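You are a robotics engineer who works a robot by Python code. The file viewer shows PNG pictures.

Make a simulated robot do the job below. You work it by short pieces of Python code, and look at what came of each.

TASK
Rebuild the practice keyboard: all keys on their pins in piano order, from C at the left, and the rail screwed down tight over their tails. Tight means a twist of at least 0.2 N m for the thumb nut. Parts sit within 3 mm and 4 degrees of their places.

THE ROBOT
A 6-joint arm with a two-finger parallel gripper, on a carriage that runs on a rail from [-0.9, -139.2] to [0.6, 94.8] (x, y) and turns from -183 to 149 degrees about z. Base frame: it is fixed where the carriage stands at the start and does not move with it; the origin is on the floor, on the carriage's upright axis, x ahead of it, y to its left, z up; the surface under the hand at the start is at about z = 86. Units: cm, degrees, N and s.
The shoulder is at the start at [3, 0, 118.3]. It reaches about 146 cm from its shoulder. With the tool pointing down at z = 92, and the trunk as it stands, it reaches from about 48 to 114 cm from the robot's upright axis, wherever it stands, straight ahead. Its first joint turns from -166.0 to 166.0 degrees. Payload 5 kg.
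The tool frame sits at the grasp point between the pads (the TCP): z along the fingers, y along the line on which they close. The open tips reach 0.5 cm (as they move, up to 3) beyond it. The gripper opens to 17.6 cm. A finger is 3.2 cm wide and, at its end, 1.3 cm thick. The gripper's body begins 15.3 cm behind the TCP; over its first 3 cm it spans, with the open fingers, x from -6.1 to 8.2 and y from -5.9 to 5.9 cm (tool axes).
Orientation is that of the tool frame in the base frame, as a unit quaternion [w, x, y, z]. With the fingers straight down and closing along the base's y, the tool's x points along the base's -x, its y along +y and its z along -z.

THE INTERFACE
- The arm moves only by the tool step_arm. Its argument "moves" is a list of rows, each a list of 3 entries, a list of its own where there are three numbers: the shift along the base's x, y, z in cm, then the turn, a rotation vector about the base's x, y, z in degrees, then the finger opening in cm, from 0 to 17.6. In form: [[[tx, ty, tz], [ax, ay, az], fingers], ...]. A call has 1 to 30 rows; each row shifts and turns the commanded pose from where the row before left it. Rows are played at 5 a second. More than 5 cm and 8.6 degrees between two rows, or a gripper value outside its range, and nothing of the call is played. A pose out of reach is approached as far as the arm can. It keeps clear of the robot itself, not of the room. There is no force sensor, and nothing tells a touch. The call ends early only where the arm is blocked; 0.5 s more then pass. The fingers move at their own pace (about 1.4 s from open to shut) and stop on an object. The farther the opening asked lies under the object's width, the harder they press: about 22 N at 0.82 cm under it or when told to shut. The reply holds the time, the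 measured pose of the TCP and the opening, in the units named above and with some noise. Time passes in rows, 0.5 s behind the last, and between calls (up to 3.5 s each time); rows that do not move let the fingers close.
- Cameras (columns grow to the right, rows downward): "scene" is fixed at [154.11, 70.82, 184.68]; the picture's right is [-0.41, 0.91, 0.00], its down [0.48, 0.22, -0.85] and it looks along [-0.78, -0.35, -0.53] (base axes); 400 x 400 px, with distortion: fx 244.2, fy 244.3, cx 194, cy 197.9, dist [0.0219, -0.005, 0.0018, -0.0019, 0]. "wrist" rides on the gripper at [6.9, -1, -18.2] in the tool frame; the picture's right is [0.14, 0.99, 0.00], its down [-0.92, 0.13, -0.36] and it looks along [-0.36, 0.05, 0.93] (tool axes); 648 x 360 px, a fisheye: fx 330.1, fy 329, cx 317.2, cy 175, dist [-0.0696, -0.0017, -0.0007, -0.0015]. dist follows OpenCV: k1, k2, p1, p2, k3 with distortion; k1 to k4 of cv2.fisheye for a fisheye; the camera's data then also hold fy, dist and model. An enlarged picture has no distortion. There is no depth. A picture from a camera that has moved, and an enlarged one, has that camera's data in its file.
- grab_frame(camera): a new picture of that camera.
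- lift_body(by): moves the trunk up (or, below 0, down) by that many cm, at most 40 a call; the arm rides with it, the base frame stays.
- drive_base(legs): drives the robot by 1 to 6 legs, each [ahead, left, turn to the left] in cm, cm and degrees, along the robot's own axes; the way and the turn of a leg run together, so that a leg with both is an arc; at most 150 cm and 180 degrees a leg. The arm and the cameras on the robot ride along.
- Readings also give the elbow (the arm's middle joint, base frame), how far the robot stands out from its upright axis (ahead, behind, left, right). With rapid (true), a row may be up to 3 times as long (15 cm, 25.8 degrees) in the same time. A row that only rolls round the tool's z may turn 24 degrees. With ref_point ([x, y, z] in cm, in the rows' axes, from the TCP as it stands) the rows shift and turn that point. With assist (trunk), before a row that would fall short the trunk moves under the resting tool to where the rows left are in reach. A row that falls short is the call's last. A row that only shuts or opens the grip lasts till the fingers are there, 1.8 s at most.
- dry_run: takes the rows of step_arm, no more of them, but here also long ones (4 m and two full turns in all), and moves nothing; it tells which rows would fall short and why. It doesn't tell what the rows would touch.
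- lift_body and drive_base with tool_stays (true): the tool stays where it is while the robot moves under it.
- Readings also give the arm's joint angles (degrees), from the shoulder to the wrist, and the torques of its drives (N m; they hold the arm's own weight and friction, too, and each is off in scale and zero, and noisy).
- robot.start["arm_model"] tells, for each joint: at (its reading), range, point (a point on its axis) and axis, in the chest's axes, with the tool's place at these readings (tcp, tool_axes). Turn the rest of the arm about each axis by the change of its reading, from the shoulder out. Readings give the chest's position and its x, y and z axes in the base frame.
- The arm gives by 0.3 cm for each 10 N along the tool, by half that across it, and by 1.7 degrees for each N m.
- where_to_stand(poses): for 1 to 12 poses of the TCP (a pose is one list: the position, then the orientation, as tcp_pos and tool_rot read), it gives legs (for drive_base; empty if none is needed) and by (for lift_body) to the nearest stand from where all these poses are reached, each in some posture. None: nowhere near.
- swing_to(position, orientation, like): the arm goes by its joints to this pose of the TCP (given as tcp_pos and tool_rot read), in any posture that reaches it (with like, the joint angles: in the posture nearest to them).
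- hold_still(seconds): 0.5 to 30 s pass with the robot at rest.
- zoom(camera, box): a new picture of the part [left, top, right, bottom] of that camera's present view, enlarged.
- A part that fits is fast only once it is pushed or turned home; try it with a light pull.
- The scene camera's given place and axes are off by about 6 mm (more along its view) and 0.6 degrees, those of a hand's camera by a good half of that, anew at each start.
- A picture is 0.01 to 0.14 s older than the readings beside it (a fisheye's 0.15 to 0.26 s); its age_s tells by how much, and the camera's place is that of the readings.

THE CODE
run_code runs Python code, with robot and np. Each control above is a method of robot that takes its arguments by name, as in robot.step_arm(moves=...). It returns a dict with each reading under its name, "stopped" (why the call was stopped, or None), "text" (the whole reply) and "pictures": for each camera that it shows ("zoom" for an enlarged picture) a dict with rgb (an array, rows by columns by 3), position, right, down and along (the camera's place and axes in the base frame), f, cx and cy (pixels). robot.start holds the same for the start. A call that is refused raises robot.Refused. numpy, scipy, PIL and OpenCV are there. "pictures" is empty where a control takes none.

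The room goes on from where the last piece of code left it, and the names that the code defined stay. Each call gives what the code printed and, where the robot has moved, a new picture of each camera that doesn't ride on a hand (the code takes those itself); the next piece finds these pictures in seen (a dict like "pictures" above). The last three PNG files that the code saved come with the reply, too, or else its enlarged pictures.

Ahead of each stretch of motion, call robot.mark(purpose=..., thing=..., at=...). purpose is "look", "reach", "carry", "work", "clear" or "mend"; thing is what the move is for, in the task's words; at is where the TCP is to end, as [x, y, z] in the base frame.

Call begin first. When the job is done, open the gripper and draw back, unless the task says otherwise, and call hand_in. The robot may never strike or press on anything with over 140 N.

Request:
begin()

```text
The code runs in /workdir/runs/start0.
time_s: 0.0
tcp_pos: [34.43, -54.76, 120.34]
tool_rot: [0.0, 0.0, 1.0, 0.0]
gripper_width: 17.61
joint angles: [60.2, 16.9, 0.0, 111.0, 0.0, 52.1, -60.2]
joint torques: [-1.1, -39.21, -0.6, -17.55, -0.17, -0.02, 0.2]
elbow: [14.67, -19.97, 178.88]
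trunk travel left (down, up): [-15.0, 20.0]
robot x, y, heading: [-0.13, 0.25, -0.1]
stands out: [41.0, 24.7, 117.9, 162.3]
chest position: [0.0, -0.02, 118.32]
chest axes: [[1.0, 0.0, 0.0], [0.0, 1.0, 0.0], [0.0, 0.0, 1.0]]
at 0 s; pictures: scene
```

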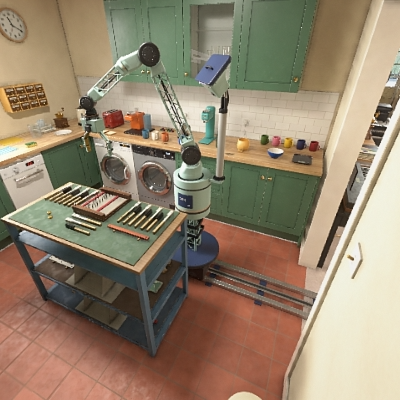

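```python
from PIL import Image
import json
def save(p,name,scale=1):
    im=Image.fromarray(np.asarray(p['rgb']).astype(np.uint8))
    if scale!=1: im=im.resize((int(im.width*scale),int(im.height*scale)),Image.LANCZOS)
    im.save(name)
print({k:v for k,v in robot.start.items() if k not in('pictures',)})
z=robot.zoom(camera='scene',box=[20,165,190,265])
print(z['text']); print({k:v for k,v in z['pictures']['zoom'].items() if k!='rgb'}, z['pictures']['zoom']['rgb'].shape)
save(z['pictures']['zoom'],'z0.png')
w=robot.grab_frame(camera='wrist')
print({k:v for k,v in w['pictures']['wrist'].items() if k!='rgb'})
save(w['pictures']['wrist'],'w0.png',2)
```

```text
{'stopped': None, 'text': 'time_s: 0.0\ntcp_pos: [34.43, -54.76, 120.34]\ntool_rot: [0.0, 0.0, 1.0, 0.0]\ngripper_width: 17.61\njoint angles: [60.2, 16.9, 0.0, 111.0, 0.0, 52.1, -60.2]\njoint torques: [-1.1, -39.21, -0.6, -17.55, -0.17, -0.02, 0.2]\nelbow: [14.67, -19.97, 178.88]\ntrunk travel left (down, up): [-15.0, 20.0]\nrobot x, y, heading: [-0.13, 0.25, -0.1]\nstands out: [41.0, 24.7, 117.9, 162.3]\nchest position: [0.0, -0.02, 118.32]\nchest axes: [[1.0, 0.0, 0.0], [0.0, 1.0, 0.0], [0.0, 0.0, 1.0]]', 'time_s': 0.0, 'tcp_pos': [34.43, -54.76, 120.34], 'tool_rot': [0.0, 0.0, 1.0, 0.0], 'gripper_width': 17.61, 'joint angles': [60.2, 16.9, 0.0, 111.0, 0.0, 52.1, -60.2], 'joint torques': [-1.1, -39.21, -0.6, -17.55, -0.17, -0.02, 0.2], 'elbow': [14.67, -19.97, 178.88], 'trunk travel left (down, up)': [-15.0, 20.0], 'robot x, y, heading': [-0.13, 0.25, -0.1], 'stands out': [41.0, 24.7, 117.9, 162.3], 'chest position': [0.0, -0.02, 118.32], 'chest axes': [[1.0, 0.0, 0.0], [0.0, 1.0, 0.0], [0.0, 0.0, 1.0]], 'arm_model': {'at': [60.22, 16.92, 0.0, 111.01, -0.01, 52.08, -60.22], 'range': [[-164.0, 164.0], [-84.0, 118.0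], [0.0, 0.0], [2.0, 147.0], [-164.0, 164.0], [-115.0, 115.0], [-172.0, 172.0]], 'point': [[3.0, 0.0, -17.8], [3.0, 0.0, 0.0], [5.82, -4.92, 18.64], [14.53, -20.14, 60.84], [21.8, -32.85, 55.14], [34.33, -54.75, 35.48], [34.33, -54.75, 28.48]], 'axis': [[0.0, 0.0, -1.0], [0.868, 0.4966, 0.0], [0.0, 0.0, 0.0], [0.868, 0.4966, 0.0], [0.3918, -0.6847, -0.6146], [0.8679, 0.4967, -0.0001], [0.0, -0.0001, -1.0]], 'slides': [False, False, False, False, False, False, False], 'tcp': [34.33, -54.75, 2.18], 'tool_axes': [[-1.0, -0.0001, 0.0], [-0.0001, 1.0, -0.0001], [0.0, -0.0001, -1.0]]}}
2.39 times; it has an f, cx and cy of its own
{'position': array([154.11,  70.82, 184.68]), 'right': array([-0.407 ,  0.9134,  0.    ]), 'down': array([ 0.4833,  0.2153, -0.8486]), 'along': array([-0.7751, -0.3454, -0.5291]), 'f': 582.7, 'cx': 409.4, 'cy': 159.3, 'age_s': 0.101} (400, 400, 3)
{'position': array([ 27.39, -55.76, 138.8 ]), 'right': array([-1.377e-01,  9.905e-01, -5.000e-04]), 'down': array([0.923 , 0.1285, 0.3627]), 'along': array([ 0.3594,  0.0495, -0.9318]), 'f': 330.1, 'cx': 317.2, 'cy': 175.0, 'fy': 329.0, 'dist': array([-0.0696, -0.0017, -0.0007, -0.0015]), 'model': 'fisheye', 'age_s': 0.223}
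at 0 s; pictures: z0.png, w0.png
```

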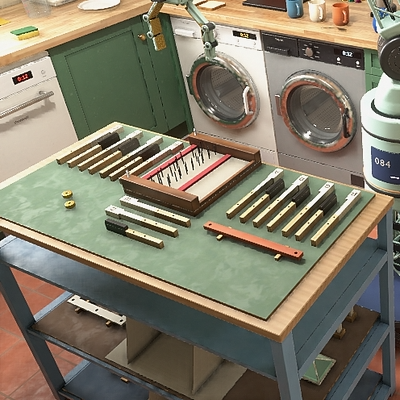

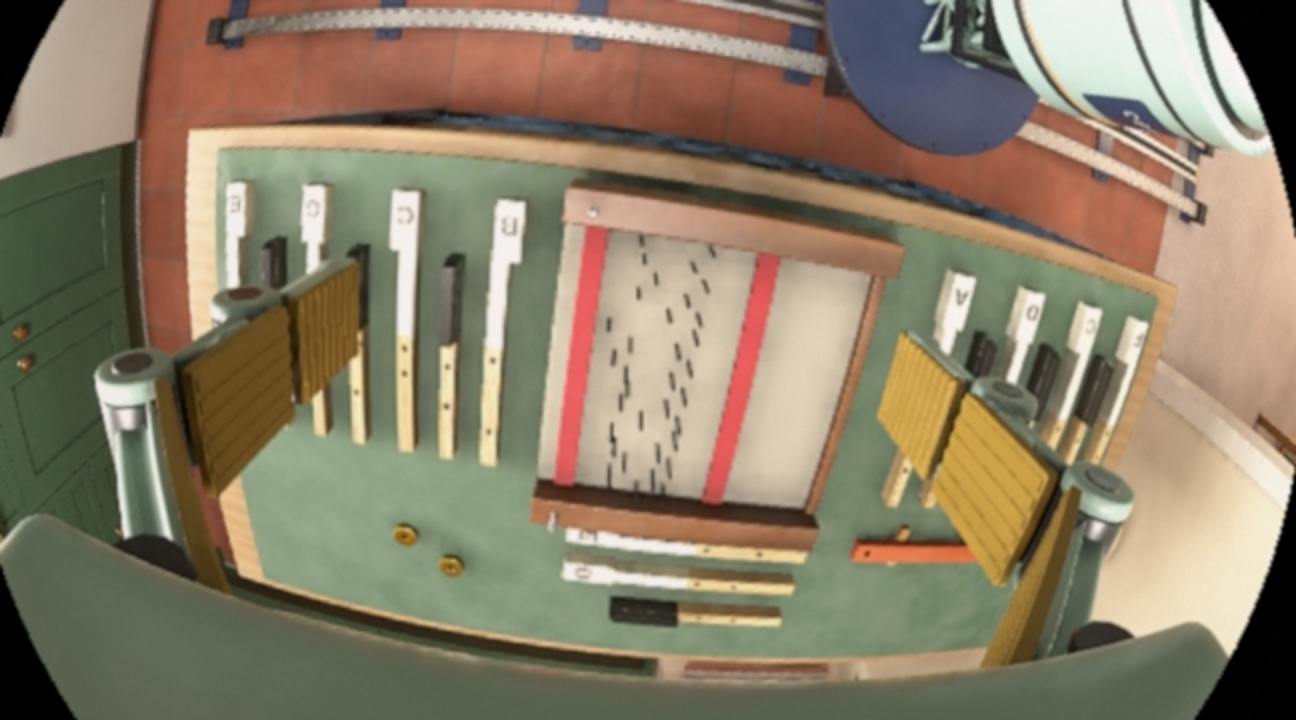

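```python
Z={}
def zoom(cam,box,name,scale=1):
    z=robot.zoom(camera=cam,box=box)['pictures']['zoom']
    Z[name]=z
    save(z,name+'.png',scale)
    print(name,z['rgb'].shape,{k:v for k,v in z.items() if k!='rgb'})
    return z
zoom('wrist',[255,80,465,290],'wz1',2)
zoom('wrist',[95,75,275,255],'wz2',2)
zoom('wrist',[420,120,600,300],'wz3',2)
```

```text
wz1 (648, 648, 3) {'position': array([ 27.39, -55.76, 138.8 ]), 'right': array([-1.377e-01,  9.905e-01, -5.000e-04]), 'down': array([0.923 , 0.1285, 0.3627]), 'along': array([ 0.3594,  0.0495, -0.9318]), 'f': 884.4, 'cx': 183.6, 'cy': 289.9, 'age_s': 0.223}
wz2 (648, 648, 3) {'position': array([ 27.39, -55.76, 138.8 ]), 'right': array([-1.377e-01,  9.905e-01, -5.000e-04]), 'down': array([0.923 , 0.1285, 0.3627]), 'along': array([ 0.3594,  0.0495, -0.9318]), 'f': 855.7, 'cx': 757.9, 'cy': 360.9, 'age_s': 0.223}
wz3 (648, 648, 3) {'position': array([ 27.39, -55.76, 138.8 ]), 'right': array([-1.377e-01,  9.905e-01, -5.000e-04]), 'down': array([0.923 , 0.1285, 0.3627]), 'along': array([ 0.3594,  0.0495, -0.9318]), 'f': 567.0, 'cx': -184.8, 'cy': 212.3, 'age_s': 0.223}
at 0 s; pictures: wz1.png, wz2.png, wz3.png
```

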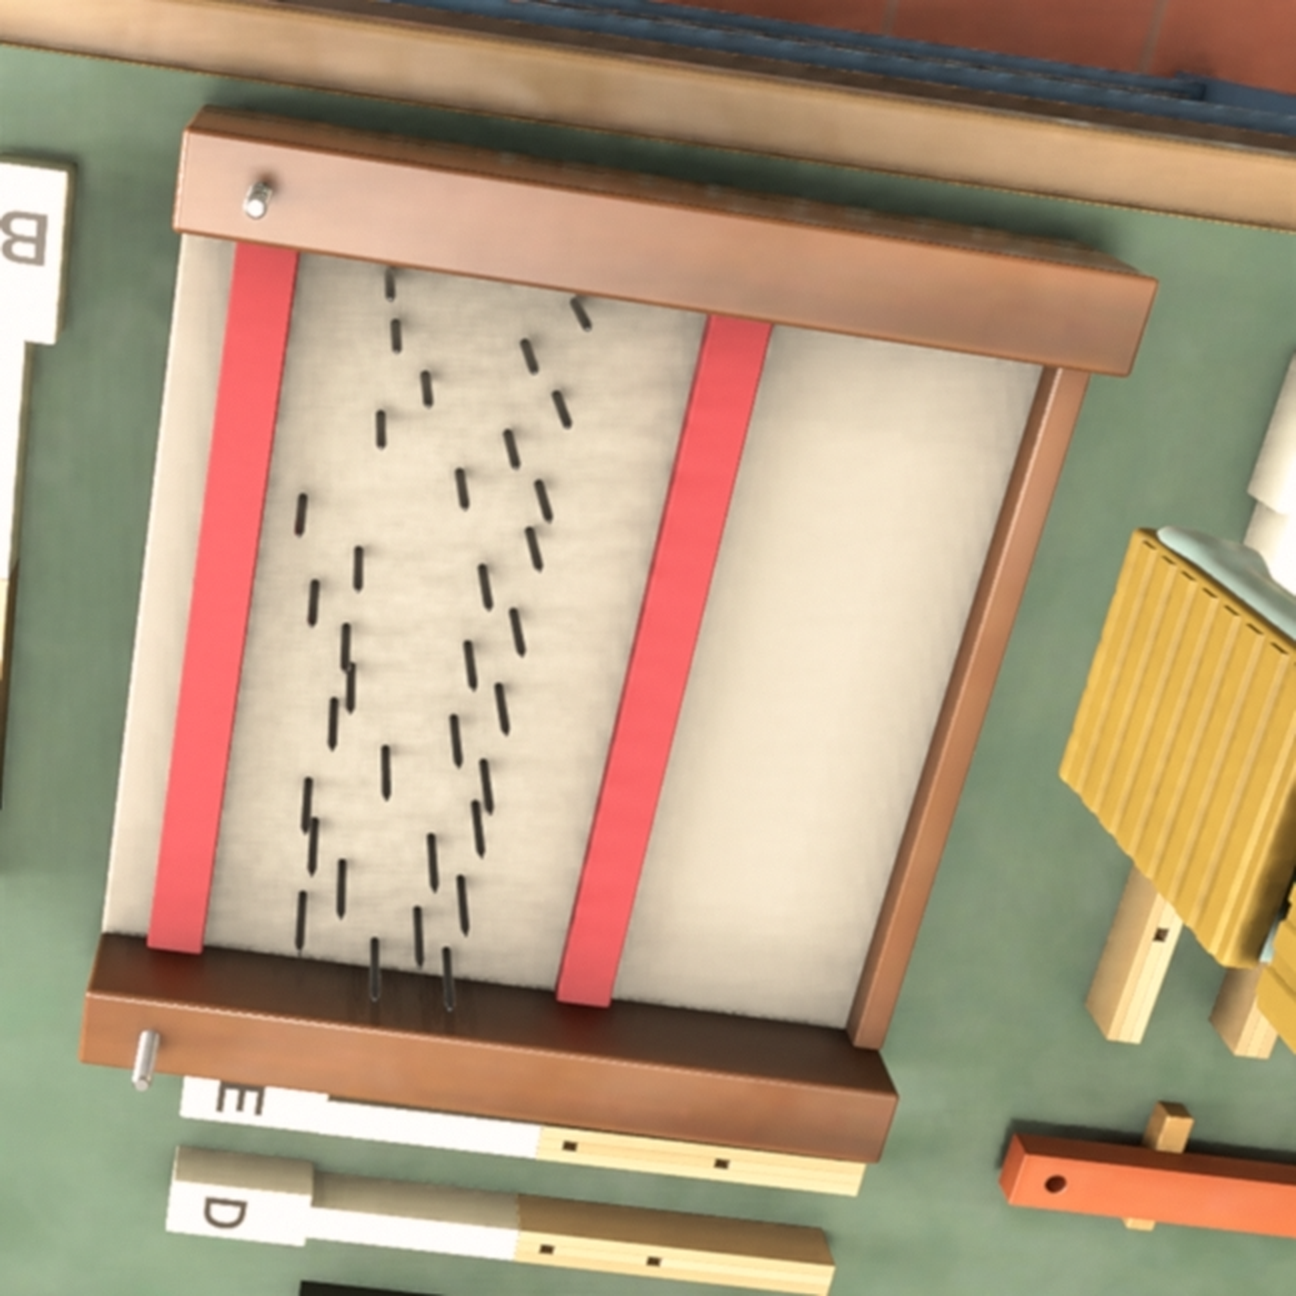

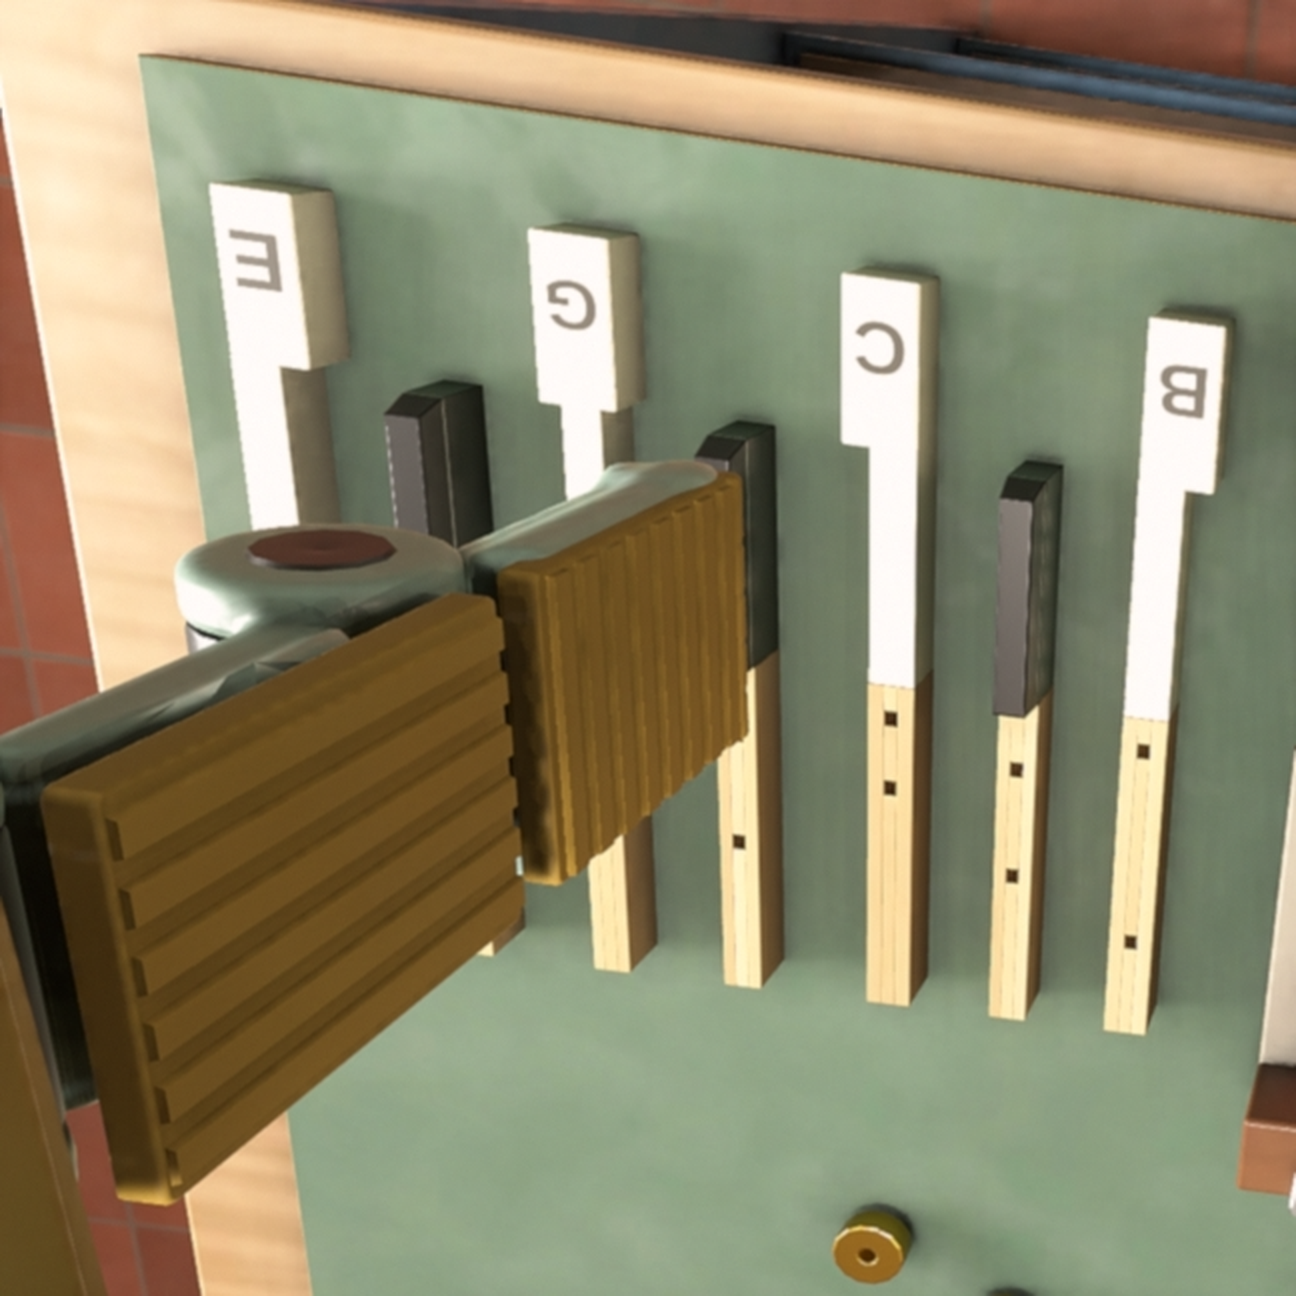

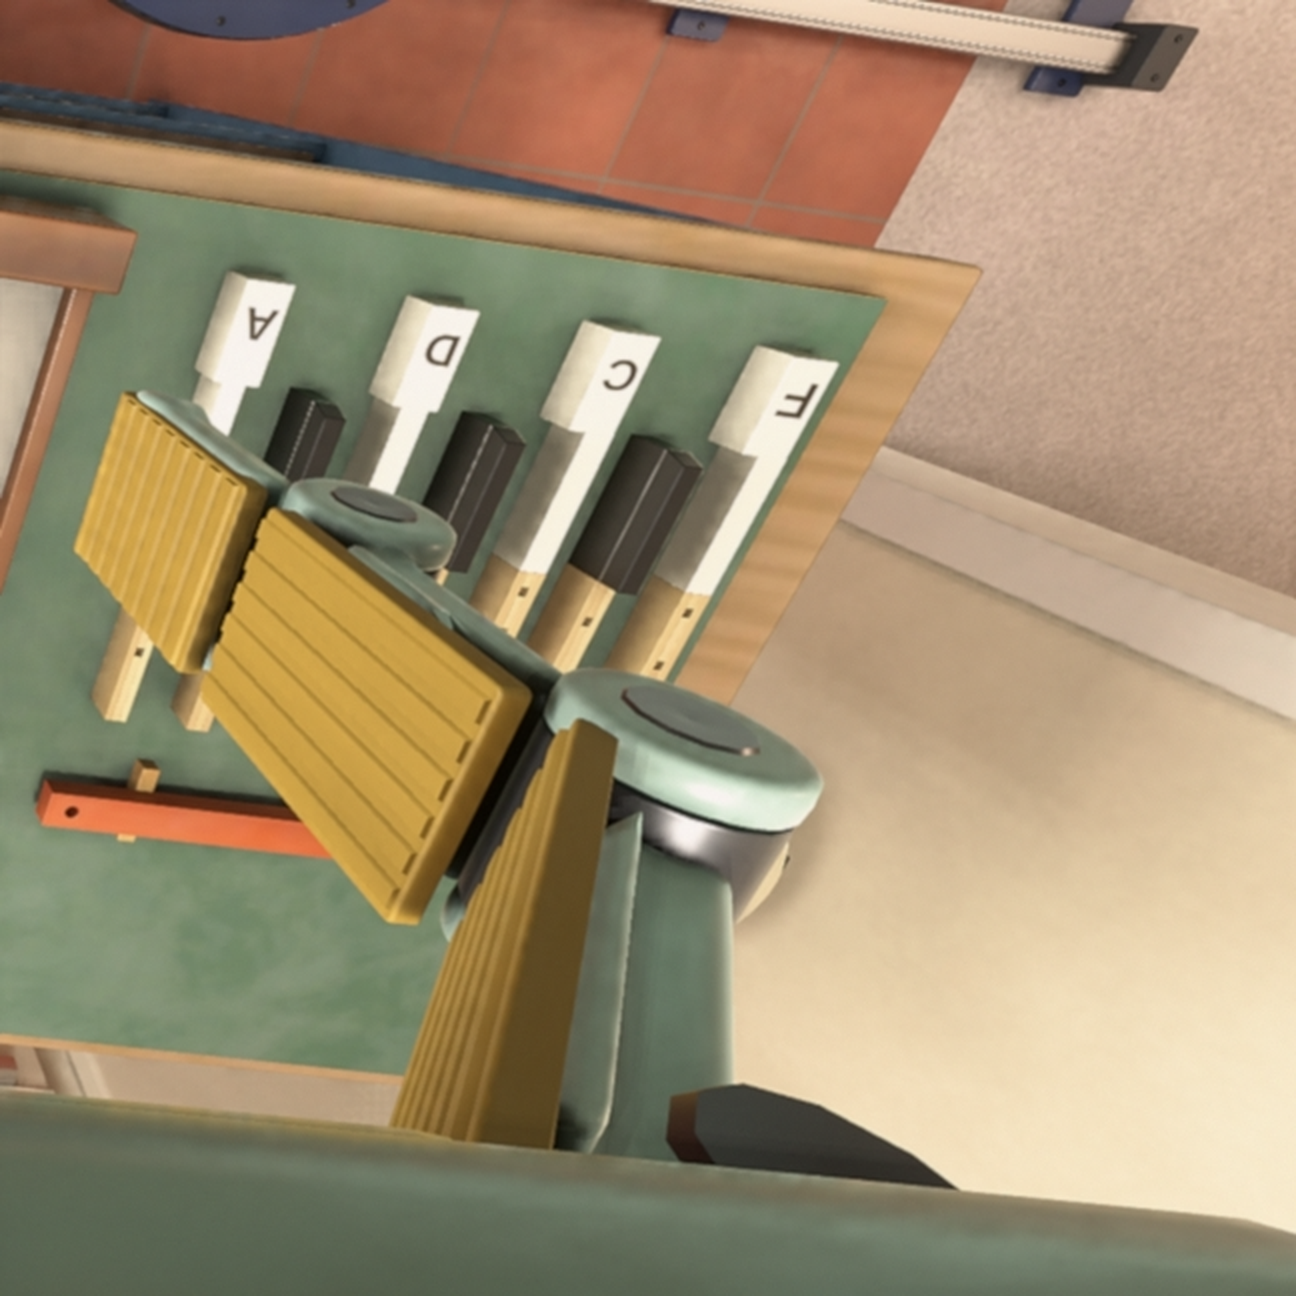

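```python
zoom('scene',[68,172,138,242],'sz1',2.5)
zoom('scene',[108,185,178,255],'sz2',2.5)
zoom('scene',[35,172,105,242],'sz3',2.5)
```

```text
sz1 (400, 400, 3) {'position': array([154.11,  70.82, 184.68]), 'right': array([-0.407 ,  0.9134,  0.    ]), 'down': array([ 0.4833,  0.2153, -0.8486]), 'along': array([-0.7751, -0.3454, -0.5291]), 'f': 1399.4, 'cx': 717.6, 'cy': 148.2, 'age_s': 0.101}
sz2 (400, 400, 3) {'position': array([154.11,  70.82, 184.68]), 'right': array([-0.407 ,  0.9134,  0.    ]), 'down': array([ 0.4833,  0.2153, -0.8486]), 'along': array([-0.7751, -0.3454, -0.5291]), 'f': 1399.4, 'cx': 491.0, 'cy': 73.8, 'age_s': 0.101}
sz3 (400, 400, 3) {'position': array([154.11,  70.82, 184.68]), 'right': array([-0.407 ,  0.9134,  0.    ]), 'down': array([ 0.4833,  0.2153, -0.8486]), 'along': array([-0.7751, -0.3454, -0.5291]), 'f': 1402.7, 'cx': 905.3, 'cy': 148.5, 'age_s': 0.101}
at 0 s; pictures: sz1.png, sz2.png, sz3.png
```

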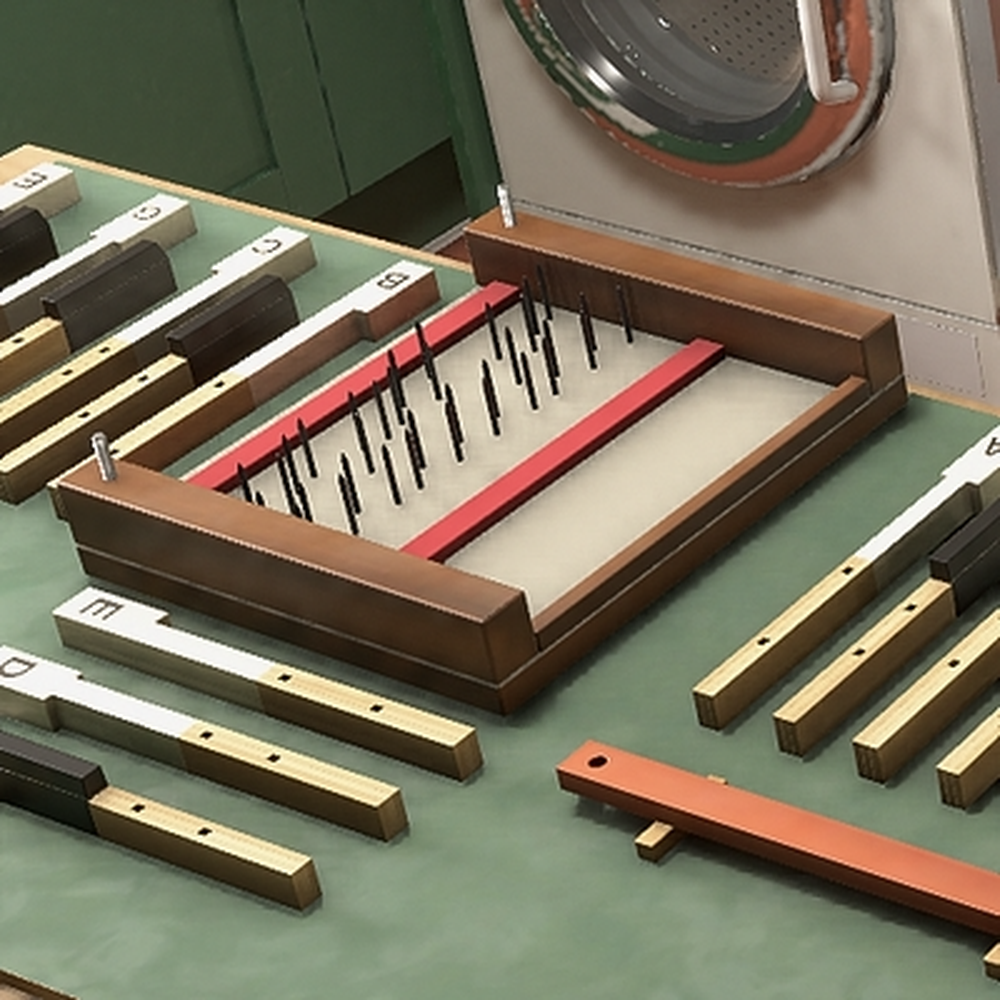

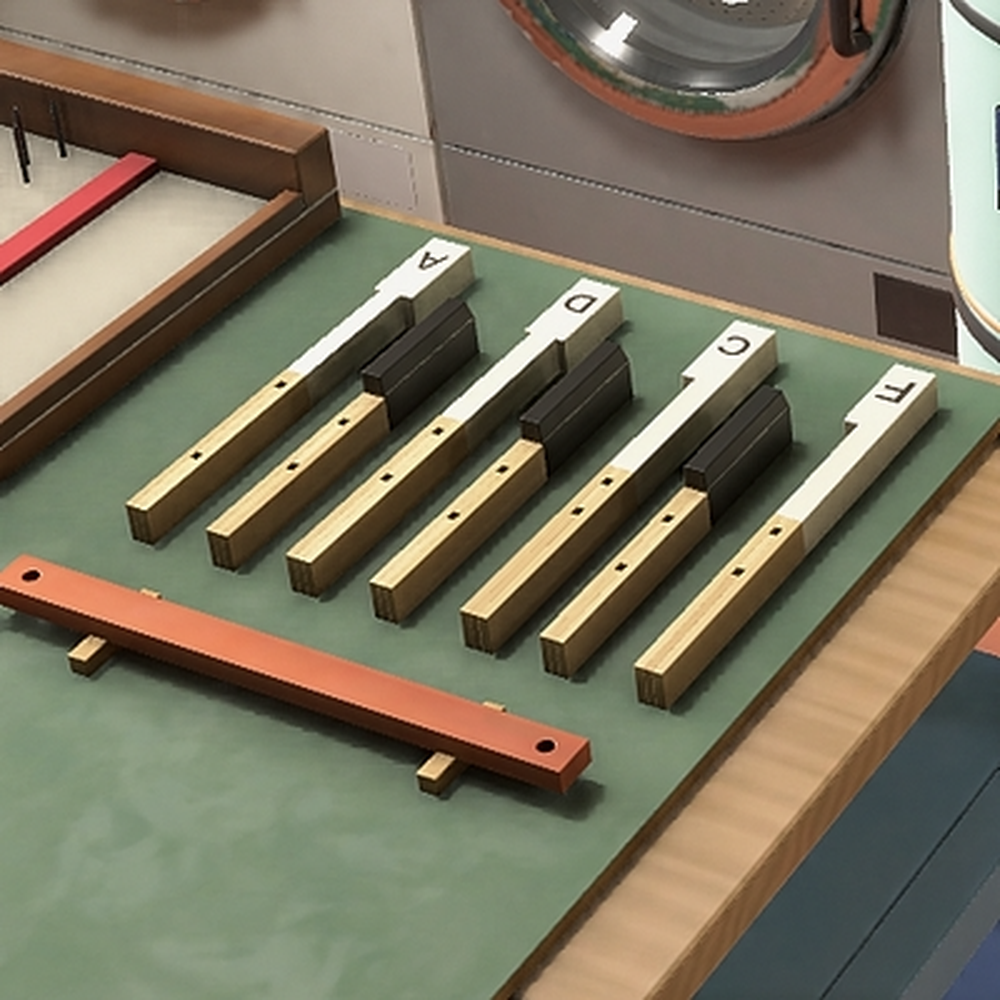

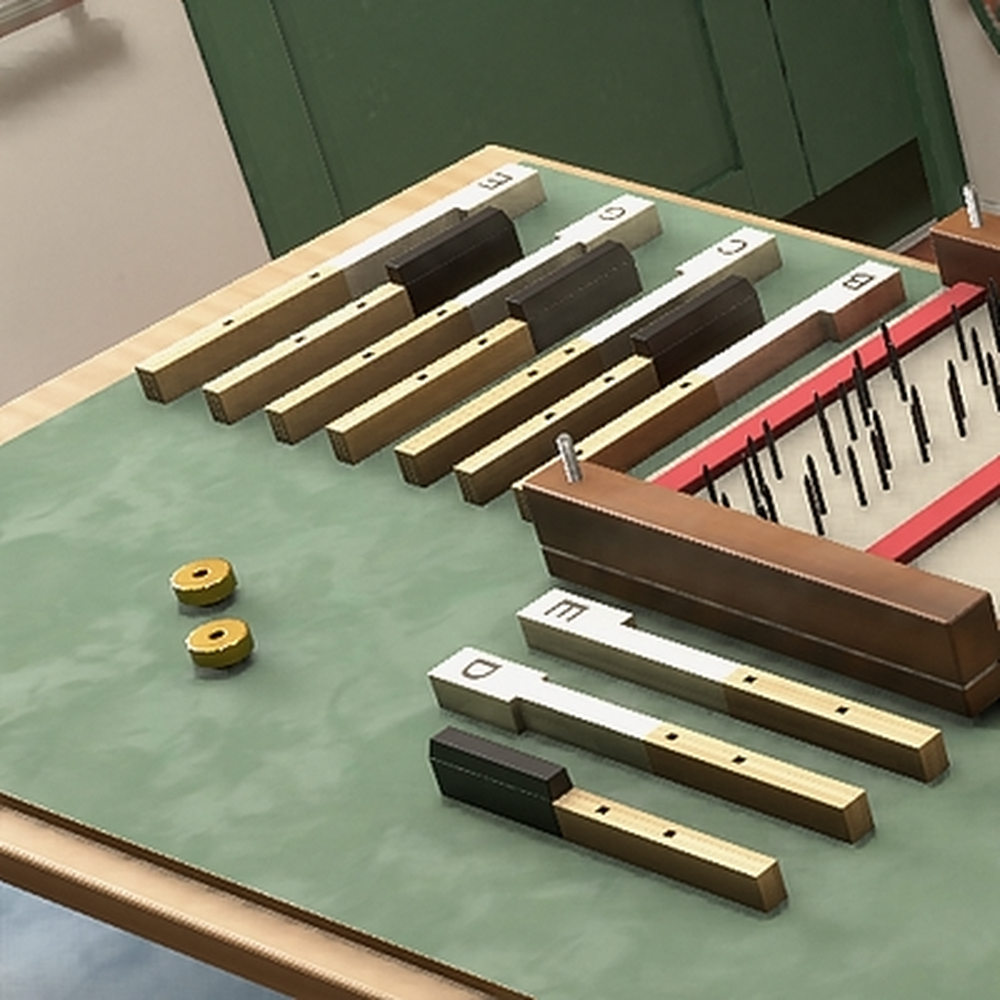

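```python
import time, cv2
from scipy.spatial.transform import Rotation as Rot
from scipy.optimize import least_squares
np.set_printoptions(precision=3,suppress=True,linewidth=160)
for i in range(4):
    t=time.time()
    w=robot.grab_frame(camera='wrist')
    p=w['pictures']['wrist']
    print({k:v for k,v in w.items() if k not in ('pictures',)}, p['position'],p['right'],p['down'],p['along'],time.time()-t)
print([a for a in dir(robot) if not a.startswith('_')])
```

```text
{'stopped': None, 'text': 'taken', 'taken': ''} [ 27.39 -55.76 138.8 ] [-0.138  0.991 -0.001] [0.923 0.129 0.363] [ 0.359  0.05  -0.932] 2.1897711753845215
{'stopped': None, 'text': 'taken', 'taken': ''} [ 27.39 -55.76 138.8 ] [-0.138  0.991 -0.001] [0.923 0.129 0.363] [ 0.359  0.05  -0.932] 1.8011996746063232
{'stopped': None, 'text': 'taken', 'taken': ''} [ 27.39 -55.76 138.8 ] [-0.138  0.991 -0.001] [0.923 0.129 0.363] [ 0.359  0.05  -0.932] 0.7857296466827393
{'stopped': None, 'text': 'taken', 'taken': ''} [ 27.39 -55.76 138.8 ] [-0.138  0.991 -0.001] [0.923 0.129 0.363] [ 0.359  0.05  -0.932] 0.6837103366851807
['Refused', 'start']
at 0 s; pictures: none, as the robot has not moved
```

```python
lib='''
import numpy as np, cv2
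from PIL import Image, ImageDraw
from scipy.spatial.transform import Rotation as Rot
KW=np.array([[330.1,0,317.2],[0,329.0,175.0],[0,0,1]]); DW=np.array([-0.0696,-0.0017,-0.0007,-0.0015])
def camR(p):
    M=np.array([p['right'],p['down'],p['along']],float).T
    u,s,vt=np.linalg.svd(M); return u@vt
def proj(P,p,R=None,C=None):
    P=np.atleast_2d(np.asarray(P,float))
    R=camR(p) if R is None else R; C=p['position'] if C is None else C
    q=(P-C)@R
    if p.get('model')=='fisheye':
        r=np.hypot(q[:,0],q[:,1]); th=np.arctan2(r,q[:,2])
        td=th*(1+DW[0]*th**2+DW[1]*th**4+DW[2]*th**6+DW[3]*th**8)
        s=td/np.maximum(r,1e-9)
        return np.c_[KW[0,0]*q[:,0]*s+KW[0,2],KW[1,1]*q[:,1]*s+KW[1,2]]
    return np.c_[p['f']*q[:,0]/q[:,2]+p['cx'],p['f']*q[:,1]/q[:,2]+p['cy']]
def rayc(uv,p):
    uv=np.atleast_2d(np.asarray(uv,float))
    d=np.c_[(uv[:,0]-p['cx'])/p['f'],(uv[:,1]-p['cy'])/p['f'],np.ones(len(uv))]
    return d/np.linalg.norm(d,axis=1)[:,None]
def ray(uv,p,R=None):
    R=camR(p) if R is None else R
    return rayc(uv,p)@R.T
def onz(uv,p,z,R=None,C=None):
    d=ray(uv,p,R); C=p['position'] if C is None else C
    return C+d*((z-C[2])/d[:,2])[:,None]
def tri(rays):
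    A=np.zeros((3,3));b=np.zeros(3)
    for C,d in rays:
        M=np.eye(3)-np.outer(d,d);A+=M;b+=M@C
    X=np.linalg.solve(A,b)
    return X,[np.linalg.norm(np.cross(X-C,d)) for C,d in rays]
def q2R(q): return Rot.from_quat([q[1],q[2],q[3],q[0]]).as_matrix()
def R2q(R):
    q=Rot.from_matrix(R).as_quat(); return [q[3],q[0],q[1],q[2]]
def ortho(pics,z,x0,x1,y0,y1,res,R=None,C=None):
    # rows = x, columns = y
    xs=np.arange(x0,x1,res); ys=np.arange(y0,y1,res)
    X,Y=np.meshgrid(xs,ys,indexing='ij'); P=np.c_[X.ravel(),Y.ravel(),np.full(X.size,z)]
    out=np.zeros(X.shape+(3,),np.uint8); best=np.full(X.shape,-1.0)
    for p in pics:
        uv=proj(P,p,R,C).reshape(X.shape+(2,)).astype(np.float32)
        h,w=p['rgb'].shape[:2]
        m=np.minimum(np.minimum(uv[...,0],w-1-uv[...,0]),np.minimum(uv[...,1],h-1-uv[...,1]))
        im=cv2.remap(np.asarray(p['rgb'],np.uint8),uv[...,0],uv[...,1],cv2.INTER_CUBIC)
        k=(m>best)&(m>=0); out[k]=im[k]; best[k]=m[k]
    return out
def grid(im,x0,y0,res,step=5):
    I=Image.fromarray(im); d=ImageDraw.Draw(I)
    for x in np.arange(np.ceil(x0/step)*step,x0+im.shape[0]*res,step):
        r=(x-x0)/res; d.line([(0,r),(12,r)],fill=(255,255,0)); d.text((14,r-5),'%g'%x,fill=(255,255,0))
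    for y in np.arange(np.ceil(y0/step)*step,y0+im.shape[1]*res,step):
        c=(y-y0)/res; d.line([(c,0),(c,12)],fill=(255,255,0)); d.text((c-8,14),'%g'%y,fill=(255,255,0))
    return I
'''
open('lib.py','w').write(lib); exec(lib)
def wz(box):
    return robot.zoom(camera='wrist',box=[float(b) for b in box])['pictures']['zoom']
V0=[]
for cx in range(150,600,90):
    for cy in (130,215,300):
        V0.append(wz([cx-54,cy-54,cx+54,cy+54]))
im=ortho(V0,88.0,25,80,-95,5,0.07)
grid(im,25,-95,0.07).save('o0.png')
```

```text
at 0 s; pictures: o0.png
```

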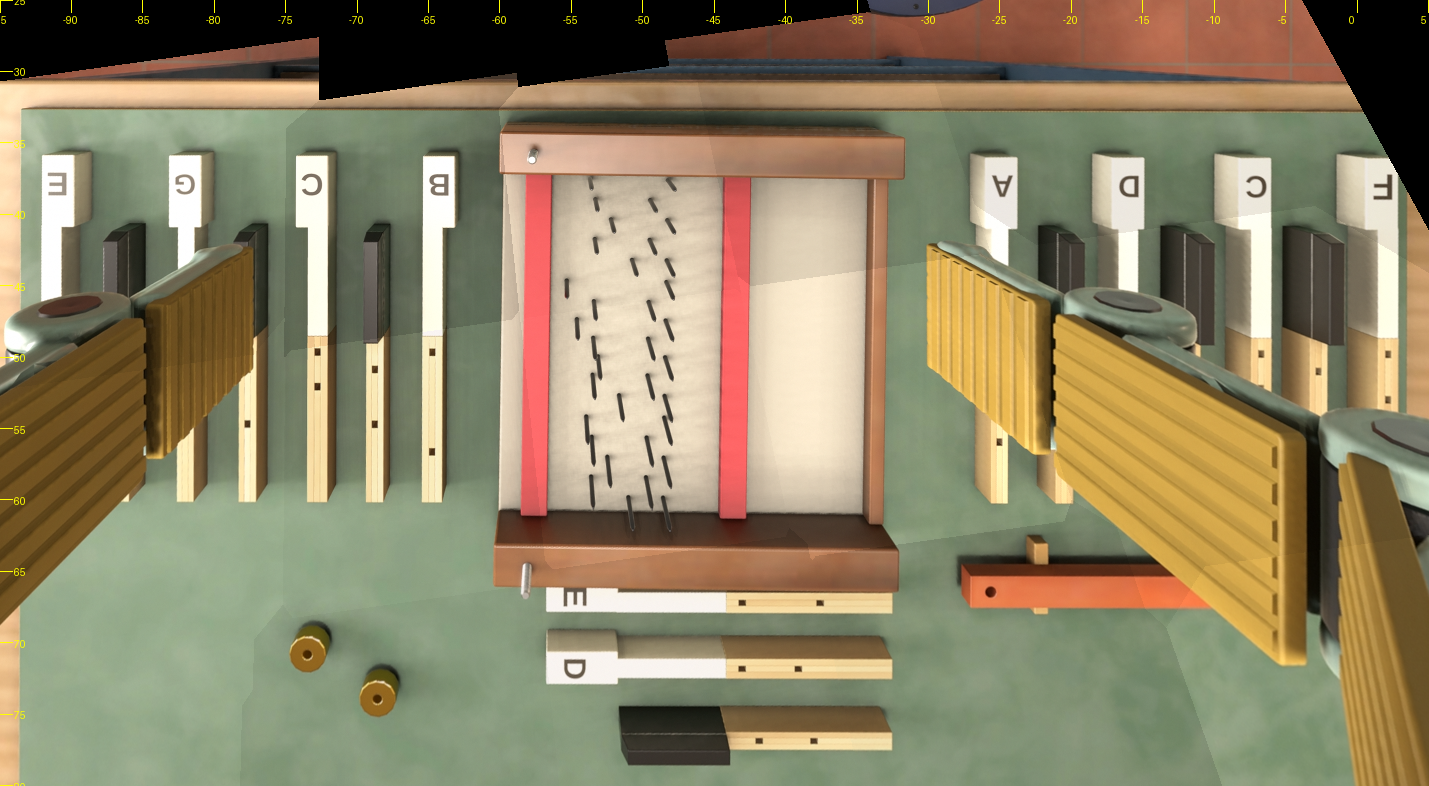

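```python
def px(U,s): return (np.array(U,float)+0.5)/s-0.5
cor=[('farIn_ys','wz1',(175,229),'sz1',(465,230)),('farOut_yl','wz1',(1157,281),'sz1',(895,315)),('farIn_yl','wz1',(1130,375),'sz1',(863,337)),
('nearOut_ys','wz1',(80,1059),'sz1',(62,484)),('nearIn_yl','wz1',(897,1097),'sz1',(524,592)),('nearOut_yl','wz1',(878,1161),'sz1',(485,624)),
('stud1','wz1',(256,207),'sz1',(503,188)),('stud2','wz1',(141,1082),'sz1',(98,437)),
('E1','wz1',(570,1145),'sz1',(285,678)),('E2','wz1',(721,1163),'sz1',(376,708)),('D1','wz1',(546,1249),'sz1',(206,735)),('D2','wz1',(653,1261),'sz1',(273,758)),
('railh','wz1',(1055,1184),'sz1',(597,762)),('A2','wz1',(1160,934),'sz1',(763,641)),
('C1','wz2',(890,718),'sz3',(569,351)),('C2','wz2',(889,788),'sz3',(532,373)),('b1','wz2',(1016,769),'sz3',(608,380)),('b2','wz2',(1012,876),'sz3',(549,416)),
('B1','wz2',(1143,751),'sz3',(685,386)),('bb2','wz2',(738,841),'sz3',(421,377)),('nut','wz2',(868,1254),'sz3',(201,573)),
('F1','wz3',(687,612),'sz2',(775,531)),('F2','wz3',(658,665),'sz2',(737,572)),('Cc1','wz3',(523,591),'sz2',(607,482)),('bbb','wz3',(586,621),'sz2',(667,519)),
('felt2a','wz1',(772,322),'sz1',(724,348)),('felt2b','wz1',(708,316),'sz1',(697,339)),
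('pinE_base','wz1',(574,298),'sz1',(631,341)),('pinE_tip','wz1',(589,331),'sz1',(620,280)),
('pinb_base','wz1',(524,341),'sz1',(593,367)),('pinb_tip','wz1',(535,374),'sz1',(583,292)),
('matcorner','wz3',(885,298),'sz2',(1012,388)),
('Abot','wz3',(93,697),'sz2',(134,535)),('Atop','wz3',(126,722),'sz2',(147,515)),
]
cor=[c for c in cor if c[0] not in('matcorner','pinE_tip')]
Rw=camR(Z['wz1']);Cw=Z['wz1']['position'];Rs=camR(Z['sz1']);Cs=Z['sz1']['position']
def unpack(x):
    return Rot.from_rotvec(x[0:3]).as_matrix()@Rw,Cw+x[3:6],Rot.from_rotvec(x[6:9]).as_matrix()@Rs,Cs+x[9:12],x[12:].reshape(-1,3)
def res(x):
    R1,C1,R2,C2,P=unpack(x); r=[]
    for c,X in zip(cor,P):
        r+=list((proj(X,Z[c[1]],R1,C1)[0]-px(c[2],2))/0.7); r+=list((proj(X,Z[c[3]],R2,C2)[0]-px(c[4],2.5))/0.6)
    r+=list(x[0:3]/np.radians(.25))+list(x[3:6]/.25)+list(x[6:9]/np.radians(.5))+list(x[9:12]/.6)
    zz=[X[2] for c,X in zip(cor,P) if c[0] in('E1','E2','D1','D2','A2','C1','C2','B1','F1','F2','Cc1')]
    r+=list((np.array(zz)-np.mean(zz))/0.03)
    return np.array(r)
P0=[onz(px(c[2],2),Z[c[1]],88)[0] for c in cor]
s=least_squares(res,np.r_[np.zeros(12),np.ravel(P0)],loss='soft_l1')
R1,C1,R2,C2,P=unpack(s.x); r=res(s.x)
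print(np.degrees(s.x[:3]),s.x[3:6],np.degrees(s.x[6:9]),s.x[9:12])
for i,c in enumerate(cor): print(c[0],P[i],r[4*i:4*i+4])
SC0=(R2,C2)
```

```text
[-0.086  0.005 -0.122] [-0.006 -0.022  0.081] [ 0.121 -0.066  0.376] [ 0.034  0.127 -0.659]
farIn_ys [ 36.337 -59.809  91.769] [ 0.059 -0.043 -0.148 -0.   ]
farOut_yl [ 34.132 -33.643  91.847] [ 0.041 -0.028 -0.102  0.043]
farIn_yl [ 36.709 -33.665  91.965] [ 0.038 -0.027 -0.091  0.035]
nearOut_ys [ 63.036 -60.245  91.772] [ 0.625 -0.432 -2.704 -0.341]
nearIn_yl [ 60.865 -34.103  91.843] [ 0.136 -0.097 -0.242  0.011]
nearOut_yl [ 63.451 -34.072  91.793] [ 0.327 -0.23  -0.613  0.007]
stud1 [ 35.067 -57.656  94.172] [-0.273  0.193  0.949 -0.03 ]
stud2 [ 61.799 -58.137  94.221] [-0.144  0.107  0.273  0.085]
E1 [ 66.95  -43.322  88.309] [-0.086  0.135  0.159 -0.096]
E2 [ 66.976 -37.936  88.315] [-0.23   0.03   0.323  0.234]
D1 [ 71.573 -43.371  88.312] [-0.122  0.042  0.17   0.102]
D2 [ 71.581 -39.459  88.313] [-0.167  0.058  0.232  0.122]
railh [ 66.102 -26.176  88.517] [-0.165  0.117  0.26  -0.023]
A2 [ 55.783 -25.436  88.317] [-0.184 -0.081  0.247  0.342]
C1 [ 49.455 -72.904  88.307] [-0.032  0.135  0.115 -0.277]
C2 [ 51.884 -72.92   88.312] [ 0.083 -0.102 -0.178  0.039]
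b1 [ 50.695 -68.908  88.253] [-0.102  0.076  0.199  0.058]
b2 [ 54.52  -68.904  88.307] [-0.012  0.009  0.022  0.008]
B1 [ 49.494 -64.888  88.305] [ 0.024  0.161  0.034 -0.511]
bb2 [ 54.482 -77.816  88.278] [-0.045  0.034  0.083  0.039]
nut [ 70.934 -73.794  87.779] [-0.044  0.034  0.068  0.039]
F1 [49.669  1.558 88.31 ] [ 0.13  -0.06  -0.143  0.059]
F2 [52.872  1.545 88.31 ] [-0.003  0.052  0.014 -0.059]
Cc1 [49.669 -7.232 88.309] [-0.085  0.144  0.12  -0.162]
bbb [50.888 -3.293 88.292] [ 0.014 -0.009 -0.016  0.009]
felt2a [ 37.135 -42.891  89.172] [ 0.46  -0.308 -3.274  0.238]
felt2b [ 37.192 -44.756  89.275] [ 0.474 -0.317 -5.277  0.217]
pinE_base [ 37.407 -48.51   88.344] [-0.21   0.148  0.528 -0.075]
pinb_base [ 39.073 -49.625  87.404] [-0.462  0.313  2.359 -0.114]
pinb_tip [ 38.911 -49.682  91.833] [ 0.19  -0.134 -0.489  0.052]
Abot [ 59.95  -25.978  86.497] [-0.29   0.202  0.303 -0.048]
Atop [ 60.178 -24.738  88.182] [-0.073  0.051  0.077 -0.014]
at 0 s; pictures: none, as the robot has not moved
```

```python
R0=np.diag([-1.,1,-1])
def Rz(a): return Rot.from_euler('z',a,degrees=True).as_matrix()
def pose(p,yaw): return [float(v) for v in p]+[float(v) for v in R2q(Rz(yaw)@R0)]
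poses=[pose([52.3,-90.3,89.8],0),pose([52.3,1.5,89.8],0),pose([46,-3.3,90.5],0),pose([46,-3.3,100],0),pose([52,-3.3,100],0),pose([37.5,-51,94],-90),pose([37.5,-51,102],-90),pose([59.7,-51,94],-90),pose([76.5,-40.5,89.8],90),pose([74,-69,89.8],0),pose([66,-12,90],90)]
r=robot.where_to_stand(poses=poses); print(r['text'])
cur=np.array([34.4,-54.76,120.4])
for p,yaw in [([52.3,-90.3,89.8],0),([52.3,1.5,89.8],0),([46,-3.3,90.5],0),([46,-3.3,100],0),([52,-3.3,102],0),([37.5,-51,102],-90),([76.5,-40.5,89.8],90)]:
    r=robot.dry_run(moves=[[list(np.array(p)-cur),[0,0,yaw],3.0]]); print(p,yaw,r['text'])
```

```text
legs: [[-0.1, -15.0, 0.0]]
by: 0.0
[52.3, -90.3, 89.8] 0 every row is in reach
[52.3, 1.5, 89.8] 0 every row is in reach
[46, -3.3, 90.5] 0 would fall short: row 1 (row 1: joint 3 at its end (1 is at the shoulder); short by 8.2 cm and 0.0 degrees; the last pose is in reach with the trunk moved by -5.0 cm; with assist the robot looks for a place from which the rows are in reach)
[46, -3.3, 100] 0 every row is in reach
[52, -3.3, 102] 0 every row is in reach
[37.5, -51, 102] -90 every row is in reach
[76.5, -40.5, 89.8] 90 every row is in reach
at 0 s; pictures: scene
```

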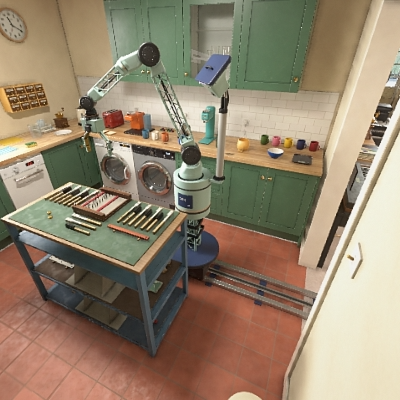

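```python
lib2='''
def smooth_path(W,vmax=3.6,wmax=7.5,acc=1.2,rad=3.0):
    # W: list of [x,y,z,yaw,open]; returns rows of absolute states, corners rounded, eased at both ends
    W=np.array(W,float)
    sc=np.array([1,1,1,vmax/wmax,0.0])
    def dist(a,b):
        d=b-a; return max(np.linalg.norm(d[:3]),abs(d[3])*vmax/wmax,1e-6)
    pts=[W[0]]
    for i in range(1,len(W)-1):
        a,b,c=W[i-1],W[i],W[i+1]
        ra=min(rad,dist(a,b)*(0.5 if i>1 else 0.7)); rc=min(rad,dist(b,c)*(0.5 if i<len(W)-2 else 0.7))
        p0=b+(a-b)*ra/dist(a,b); p2=b+(c-b)*rc/dist(b,c)
        for t in np.linspace(0,1,12): pts.append((1-t)**2*p0+2*t*(1-t)*b+t*t*p2)
    pts.append(W[-1]); pts=np.array(pts)
    s=np.r_[0,np.cumsum([dist(pts[i],pts[i+1]) for i in range(len(pts)-1)])]
    L=s[-1]
    for n in range(1,200):
        v=np.array([min(vmax,acc*(i+0.75),acc*(n-i-0.25)) for i in range(n)])
        if v.sum()>=L: break
    v*=L/v.sum(); ss=np.cumsum(v)
    out=np.array([[np.interp(x,s,pts[:,k]) for k in range(5)] for x in ss]); out[-1]=W[-1]
    return out
def play(states):
    global CMD,LAST
    states=np.array(states,float); r=None
    for i0 in range(0,len(states),30):
        rows=[];prev=CMD.copy()
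        for s in states[i0:i0+30]:
            d=s-prev; rows.append([[float(d[0]),float(d[1]),float(d[2])],[0.0,0.0,float(d[3])],float(np.clip(s[4],0,17.6))]); prev=s
        r=robot.step_arm(moves=rows); CMD=prev.copy(); LAST=r
        LOG.append((CMD.copy(),{k:v for k,v in r.items() if k not in('pictures','text')}))
        if r['stopped']: print('STOPPED',r['text']); break
    return r
def report(r=None):
    r=LAST if r is None else r
    e=Rot.from_matrix(q2R(r['tool_rot'])@(Rz(CMD[3])@R0).T).as_rotvec()
    print('t',r['time_s'],'cmd',CMD,'tcp-cmd',np.array(r['tcp_pos'])-CMD[:3],'roterr',np.degrees(e),'w',r['gripper_width'],'tq',r.get('joint torques'),'chest z',r['chest position'][2])
def go(W,**k):
    r=play(smooth_path([CMD]+[np.array(w,float) for w in W],**k)); report(); return r
def wraw(): return robot.grab_frame(camera='wrist')['pictures']['wrist']
def wzoom_at(P,raw,half=54):
    u,v=proj(P,raw)[0]
    u=np.clip(u,half,648-half); v=np.clip(v,half,360-half)
    return wz([u-half,v-half,u+half,v+half])
def szoom_at(P,half=33.5):
    q=(np.array(P,float)-SC0[1])@SC0[0]; u=244.2*q[0]/q[2]+194; v=244.3*q[1]/q[2]+197.9
    return robot.zoom(camera='scene',box=[float(u-half),float(v-half),float(u+half),float(v+half)])['pictures']['zoom']
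'''
open('lib2.py','w').write(lib2); exec(lib2)
LOG=[]; CMD=np.array([34.38,-54.76,120.42,0,17.6])
# reference enlargements of the empty frame before anything moves
S0=[szoom_at(P) for P in ([42,-52,90],[55,-52,90],[48,-40,90])]
robot.mark(purpose='reach',thing='C key',at=[52.3,-72.9,90])
r=go([[48,-68.6,108,0,3.2],[52.3,-72.9,98,0,3.2]],rad=5)
print(r['text']); print(r['pictures'].keys())
raw=wraw(); save(raw,'w.png',2)
print(raw['position'])
s=szoom_at([52.3,-72.9,96]); save(s,'s.png',2.5)
```

```text
t 3.1 cmd [ 52.3 -72.9  98.    0.    3.2] tcp-cmd [-0.09  0.1   0.06] roterr [ 0.115  0.115 -0.115] w 3.18 tq [0.44, -63.78, -0.65, -16.95, -0.23, 0.18, 0.19] chest z 118.32
time_s: 3.1
tcp_pos: [52.21, -72.8, 98.06]
tool_rot: [-0.001, 0.001, 1.0, 0.001]
gripper_width: 3.18
joint angles: [55.9, 46.5, 0.0, 85.8, -0.1, 47.8, -55.7]
joint torques: [0.44, -63.78, -0.65, -16.95, -0.23, 0.18, 0.19]
elbow: [31.02, -41.7, 159.82]
joints allow a turn about the tool's z of: [220.0, -110.0]
trunk travel left (down, up): [-15.0, 20.0]
robot x, y, heading: [-0.13, 0.25, -0.1]
stands out: [59.2, 24.7, 117.9, 162.3]
chest position: [0.0, -0.01, 118.32]
chest axes: [[1.0, 0.0, 0.0], [0.0, 1.0, -0.0001], [0.0, 0.0001, 1.0]]
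dict_keys([])
[ 45.28 -73.87 116.17]
at 3 s; pictures: scene, w.png, s.png
```

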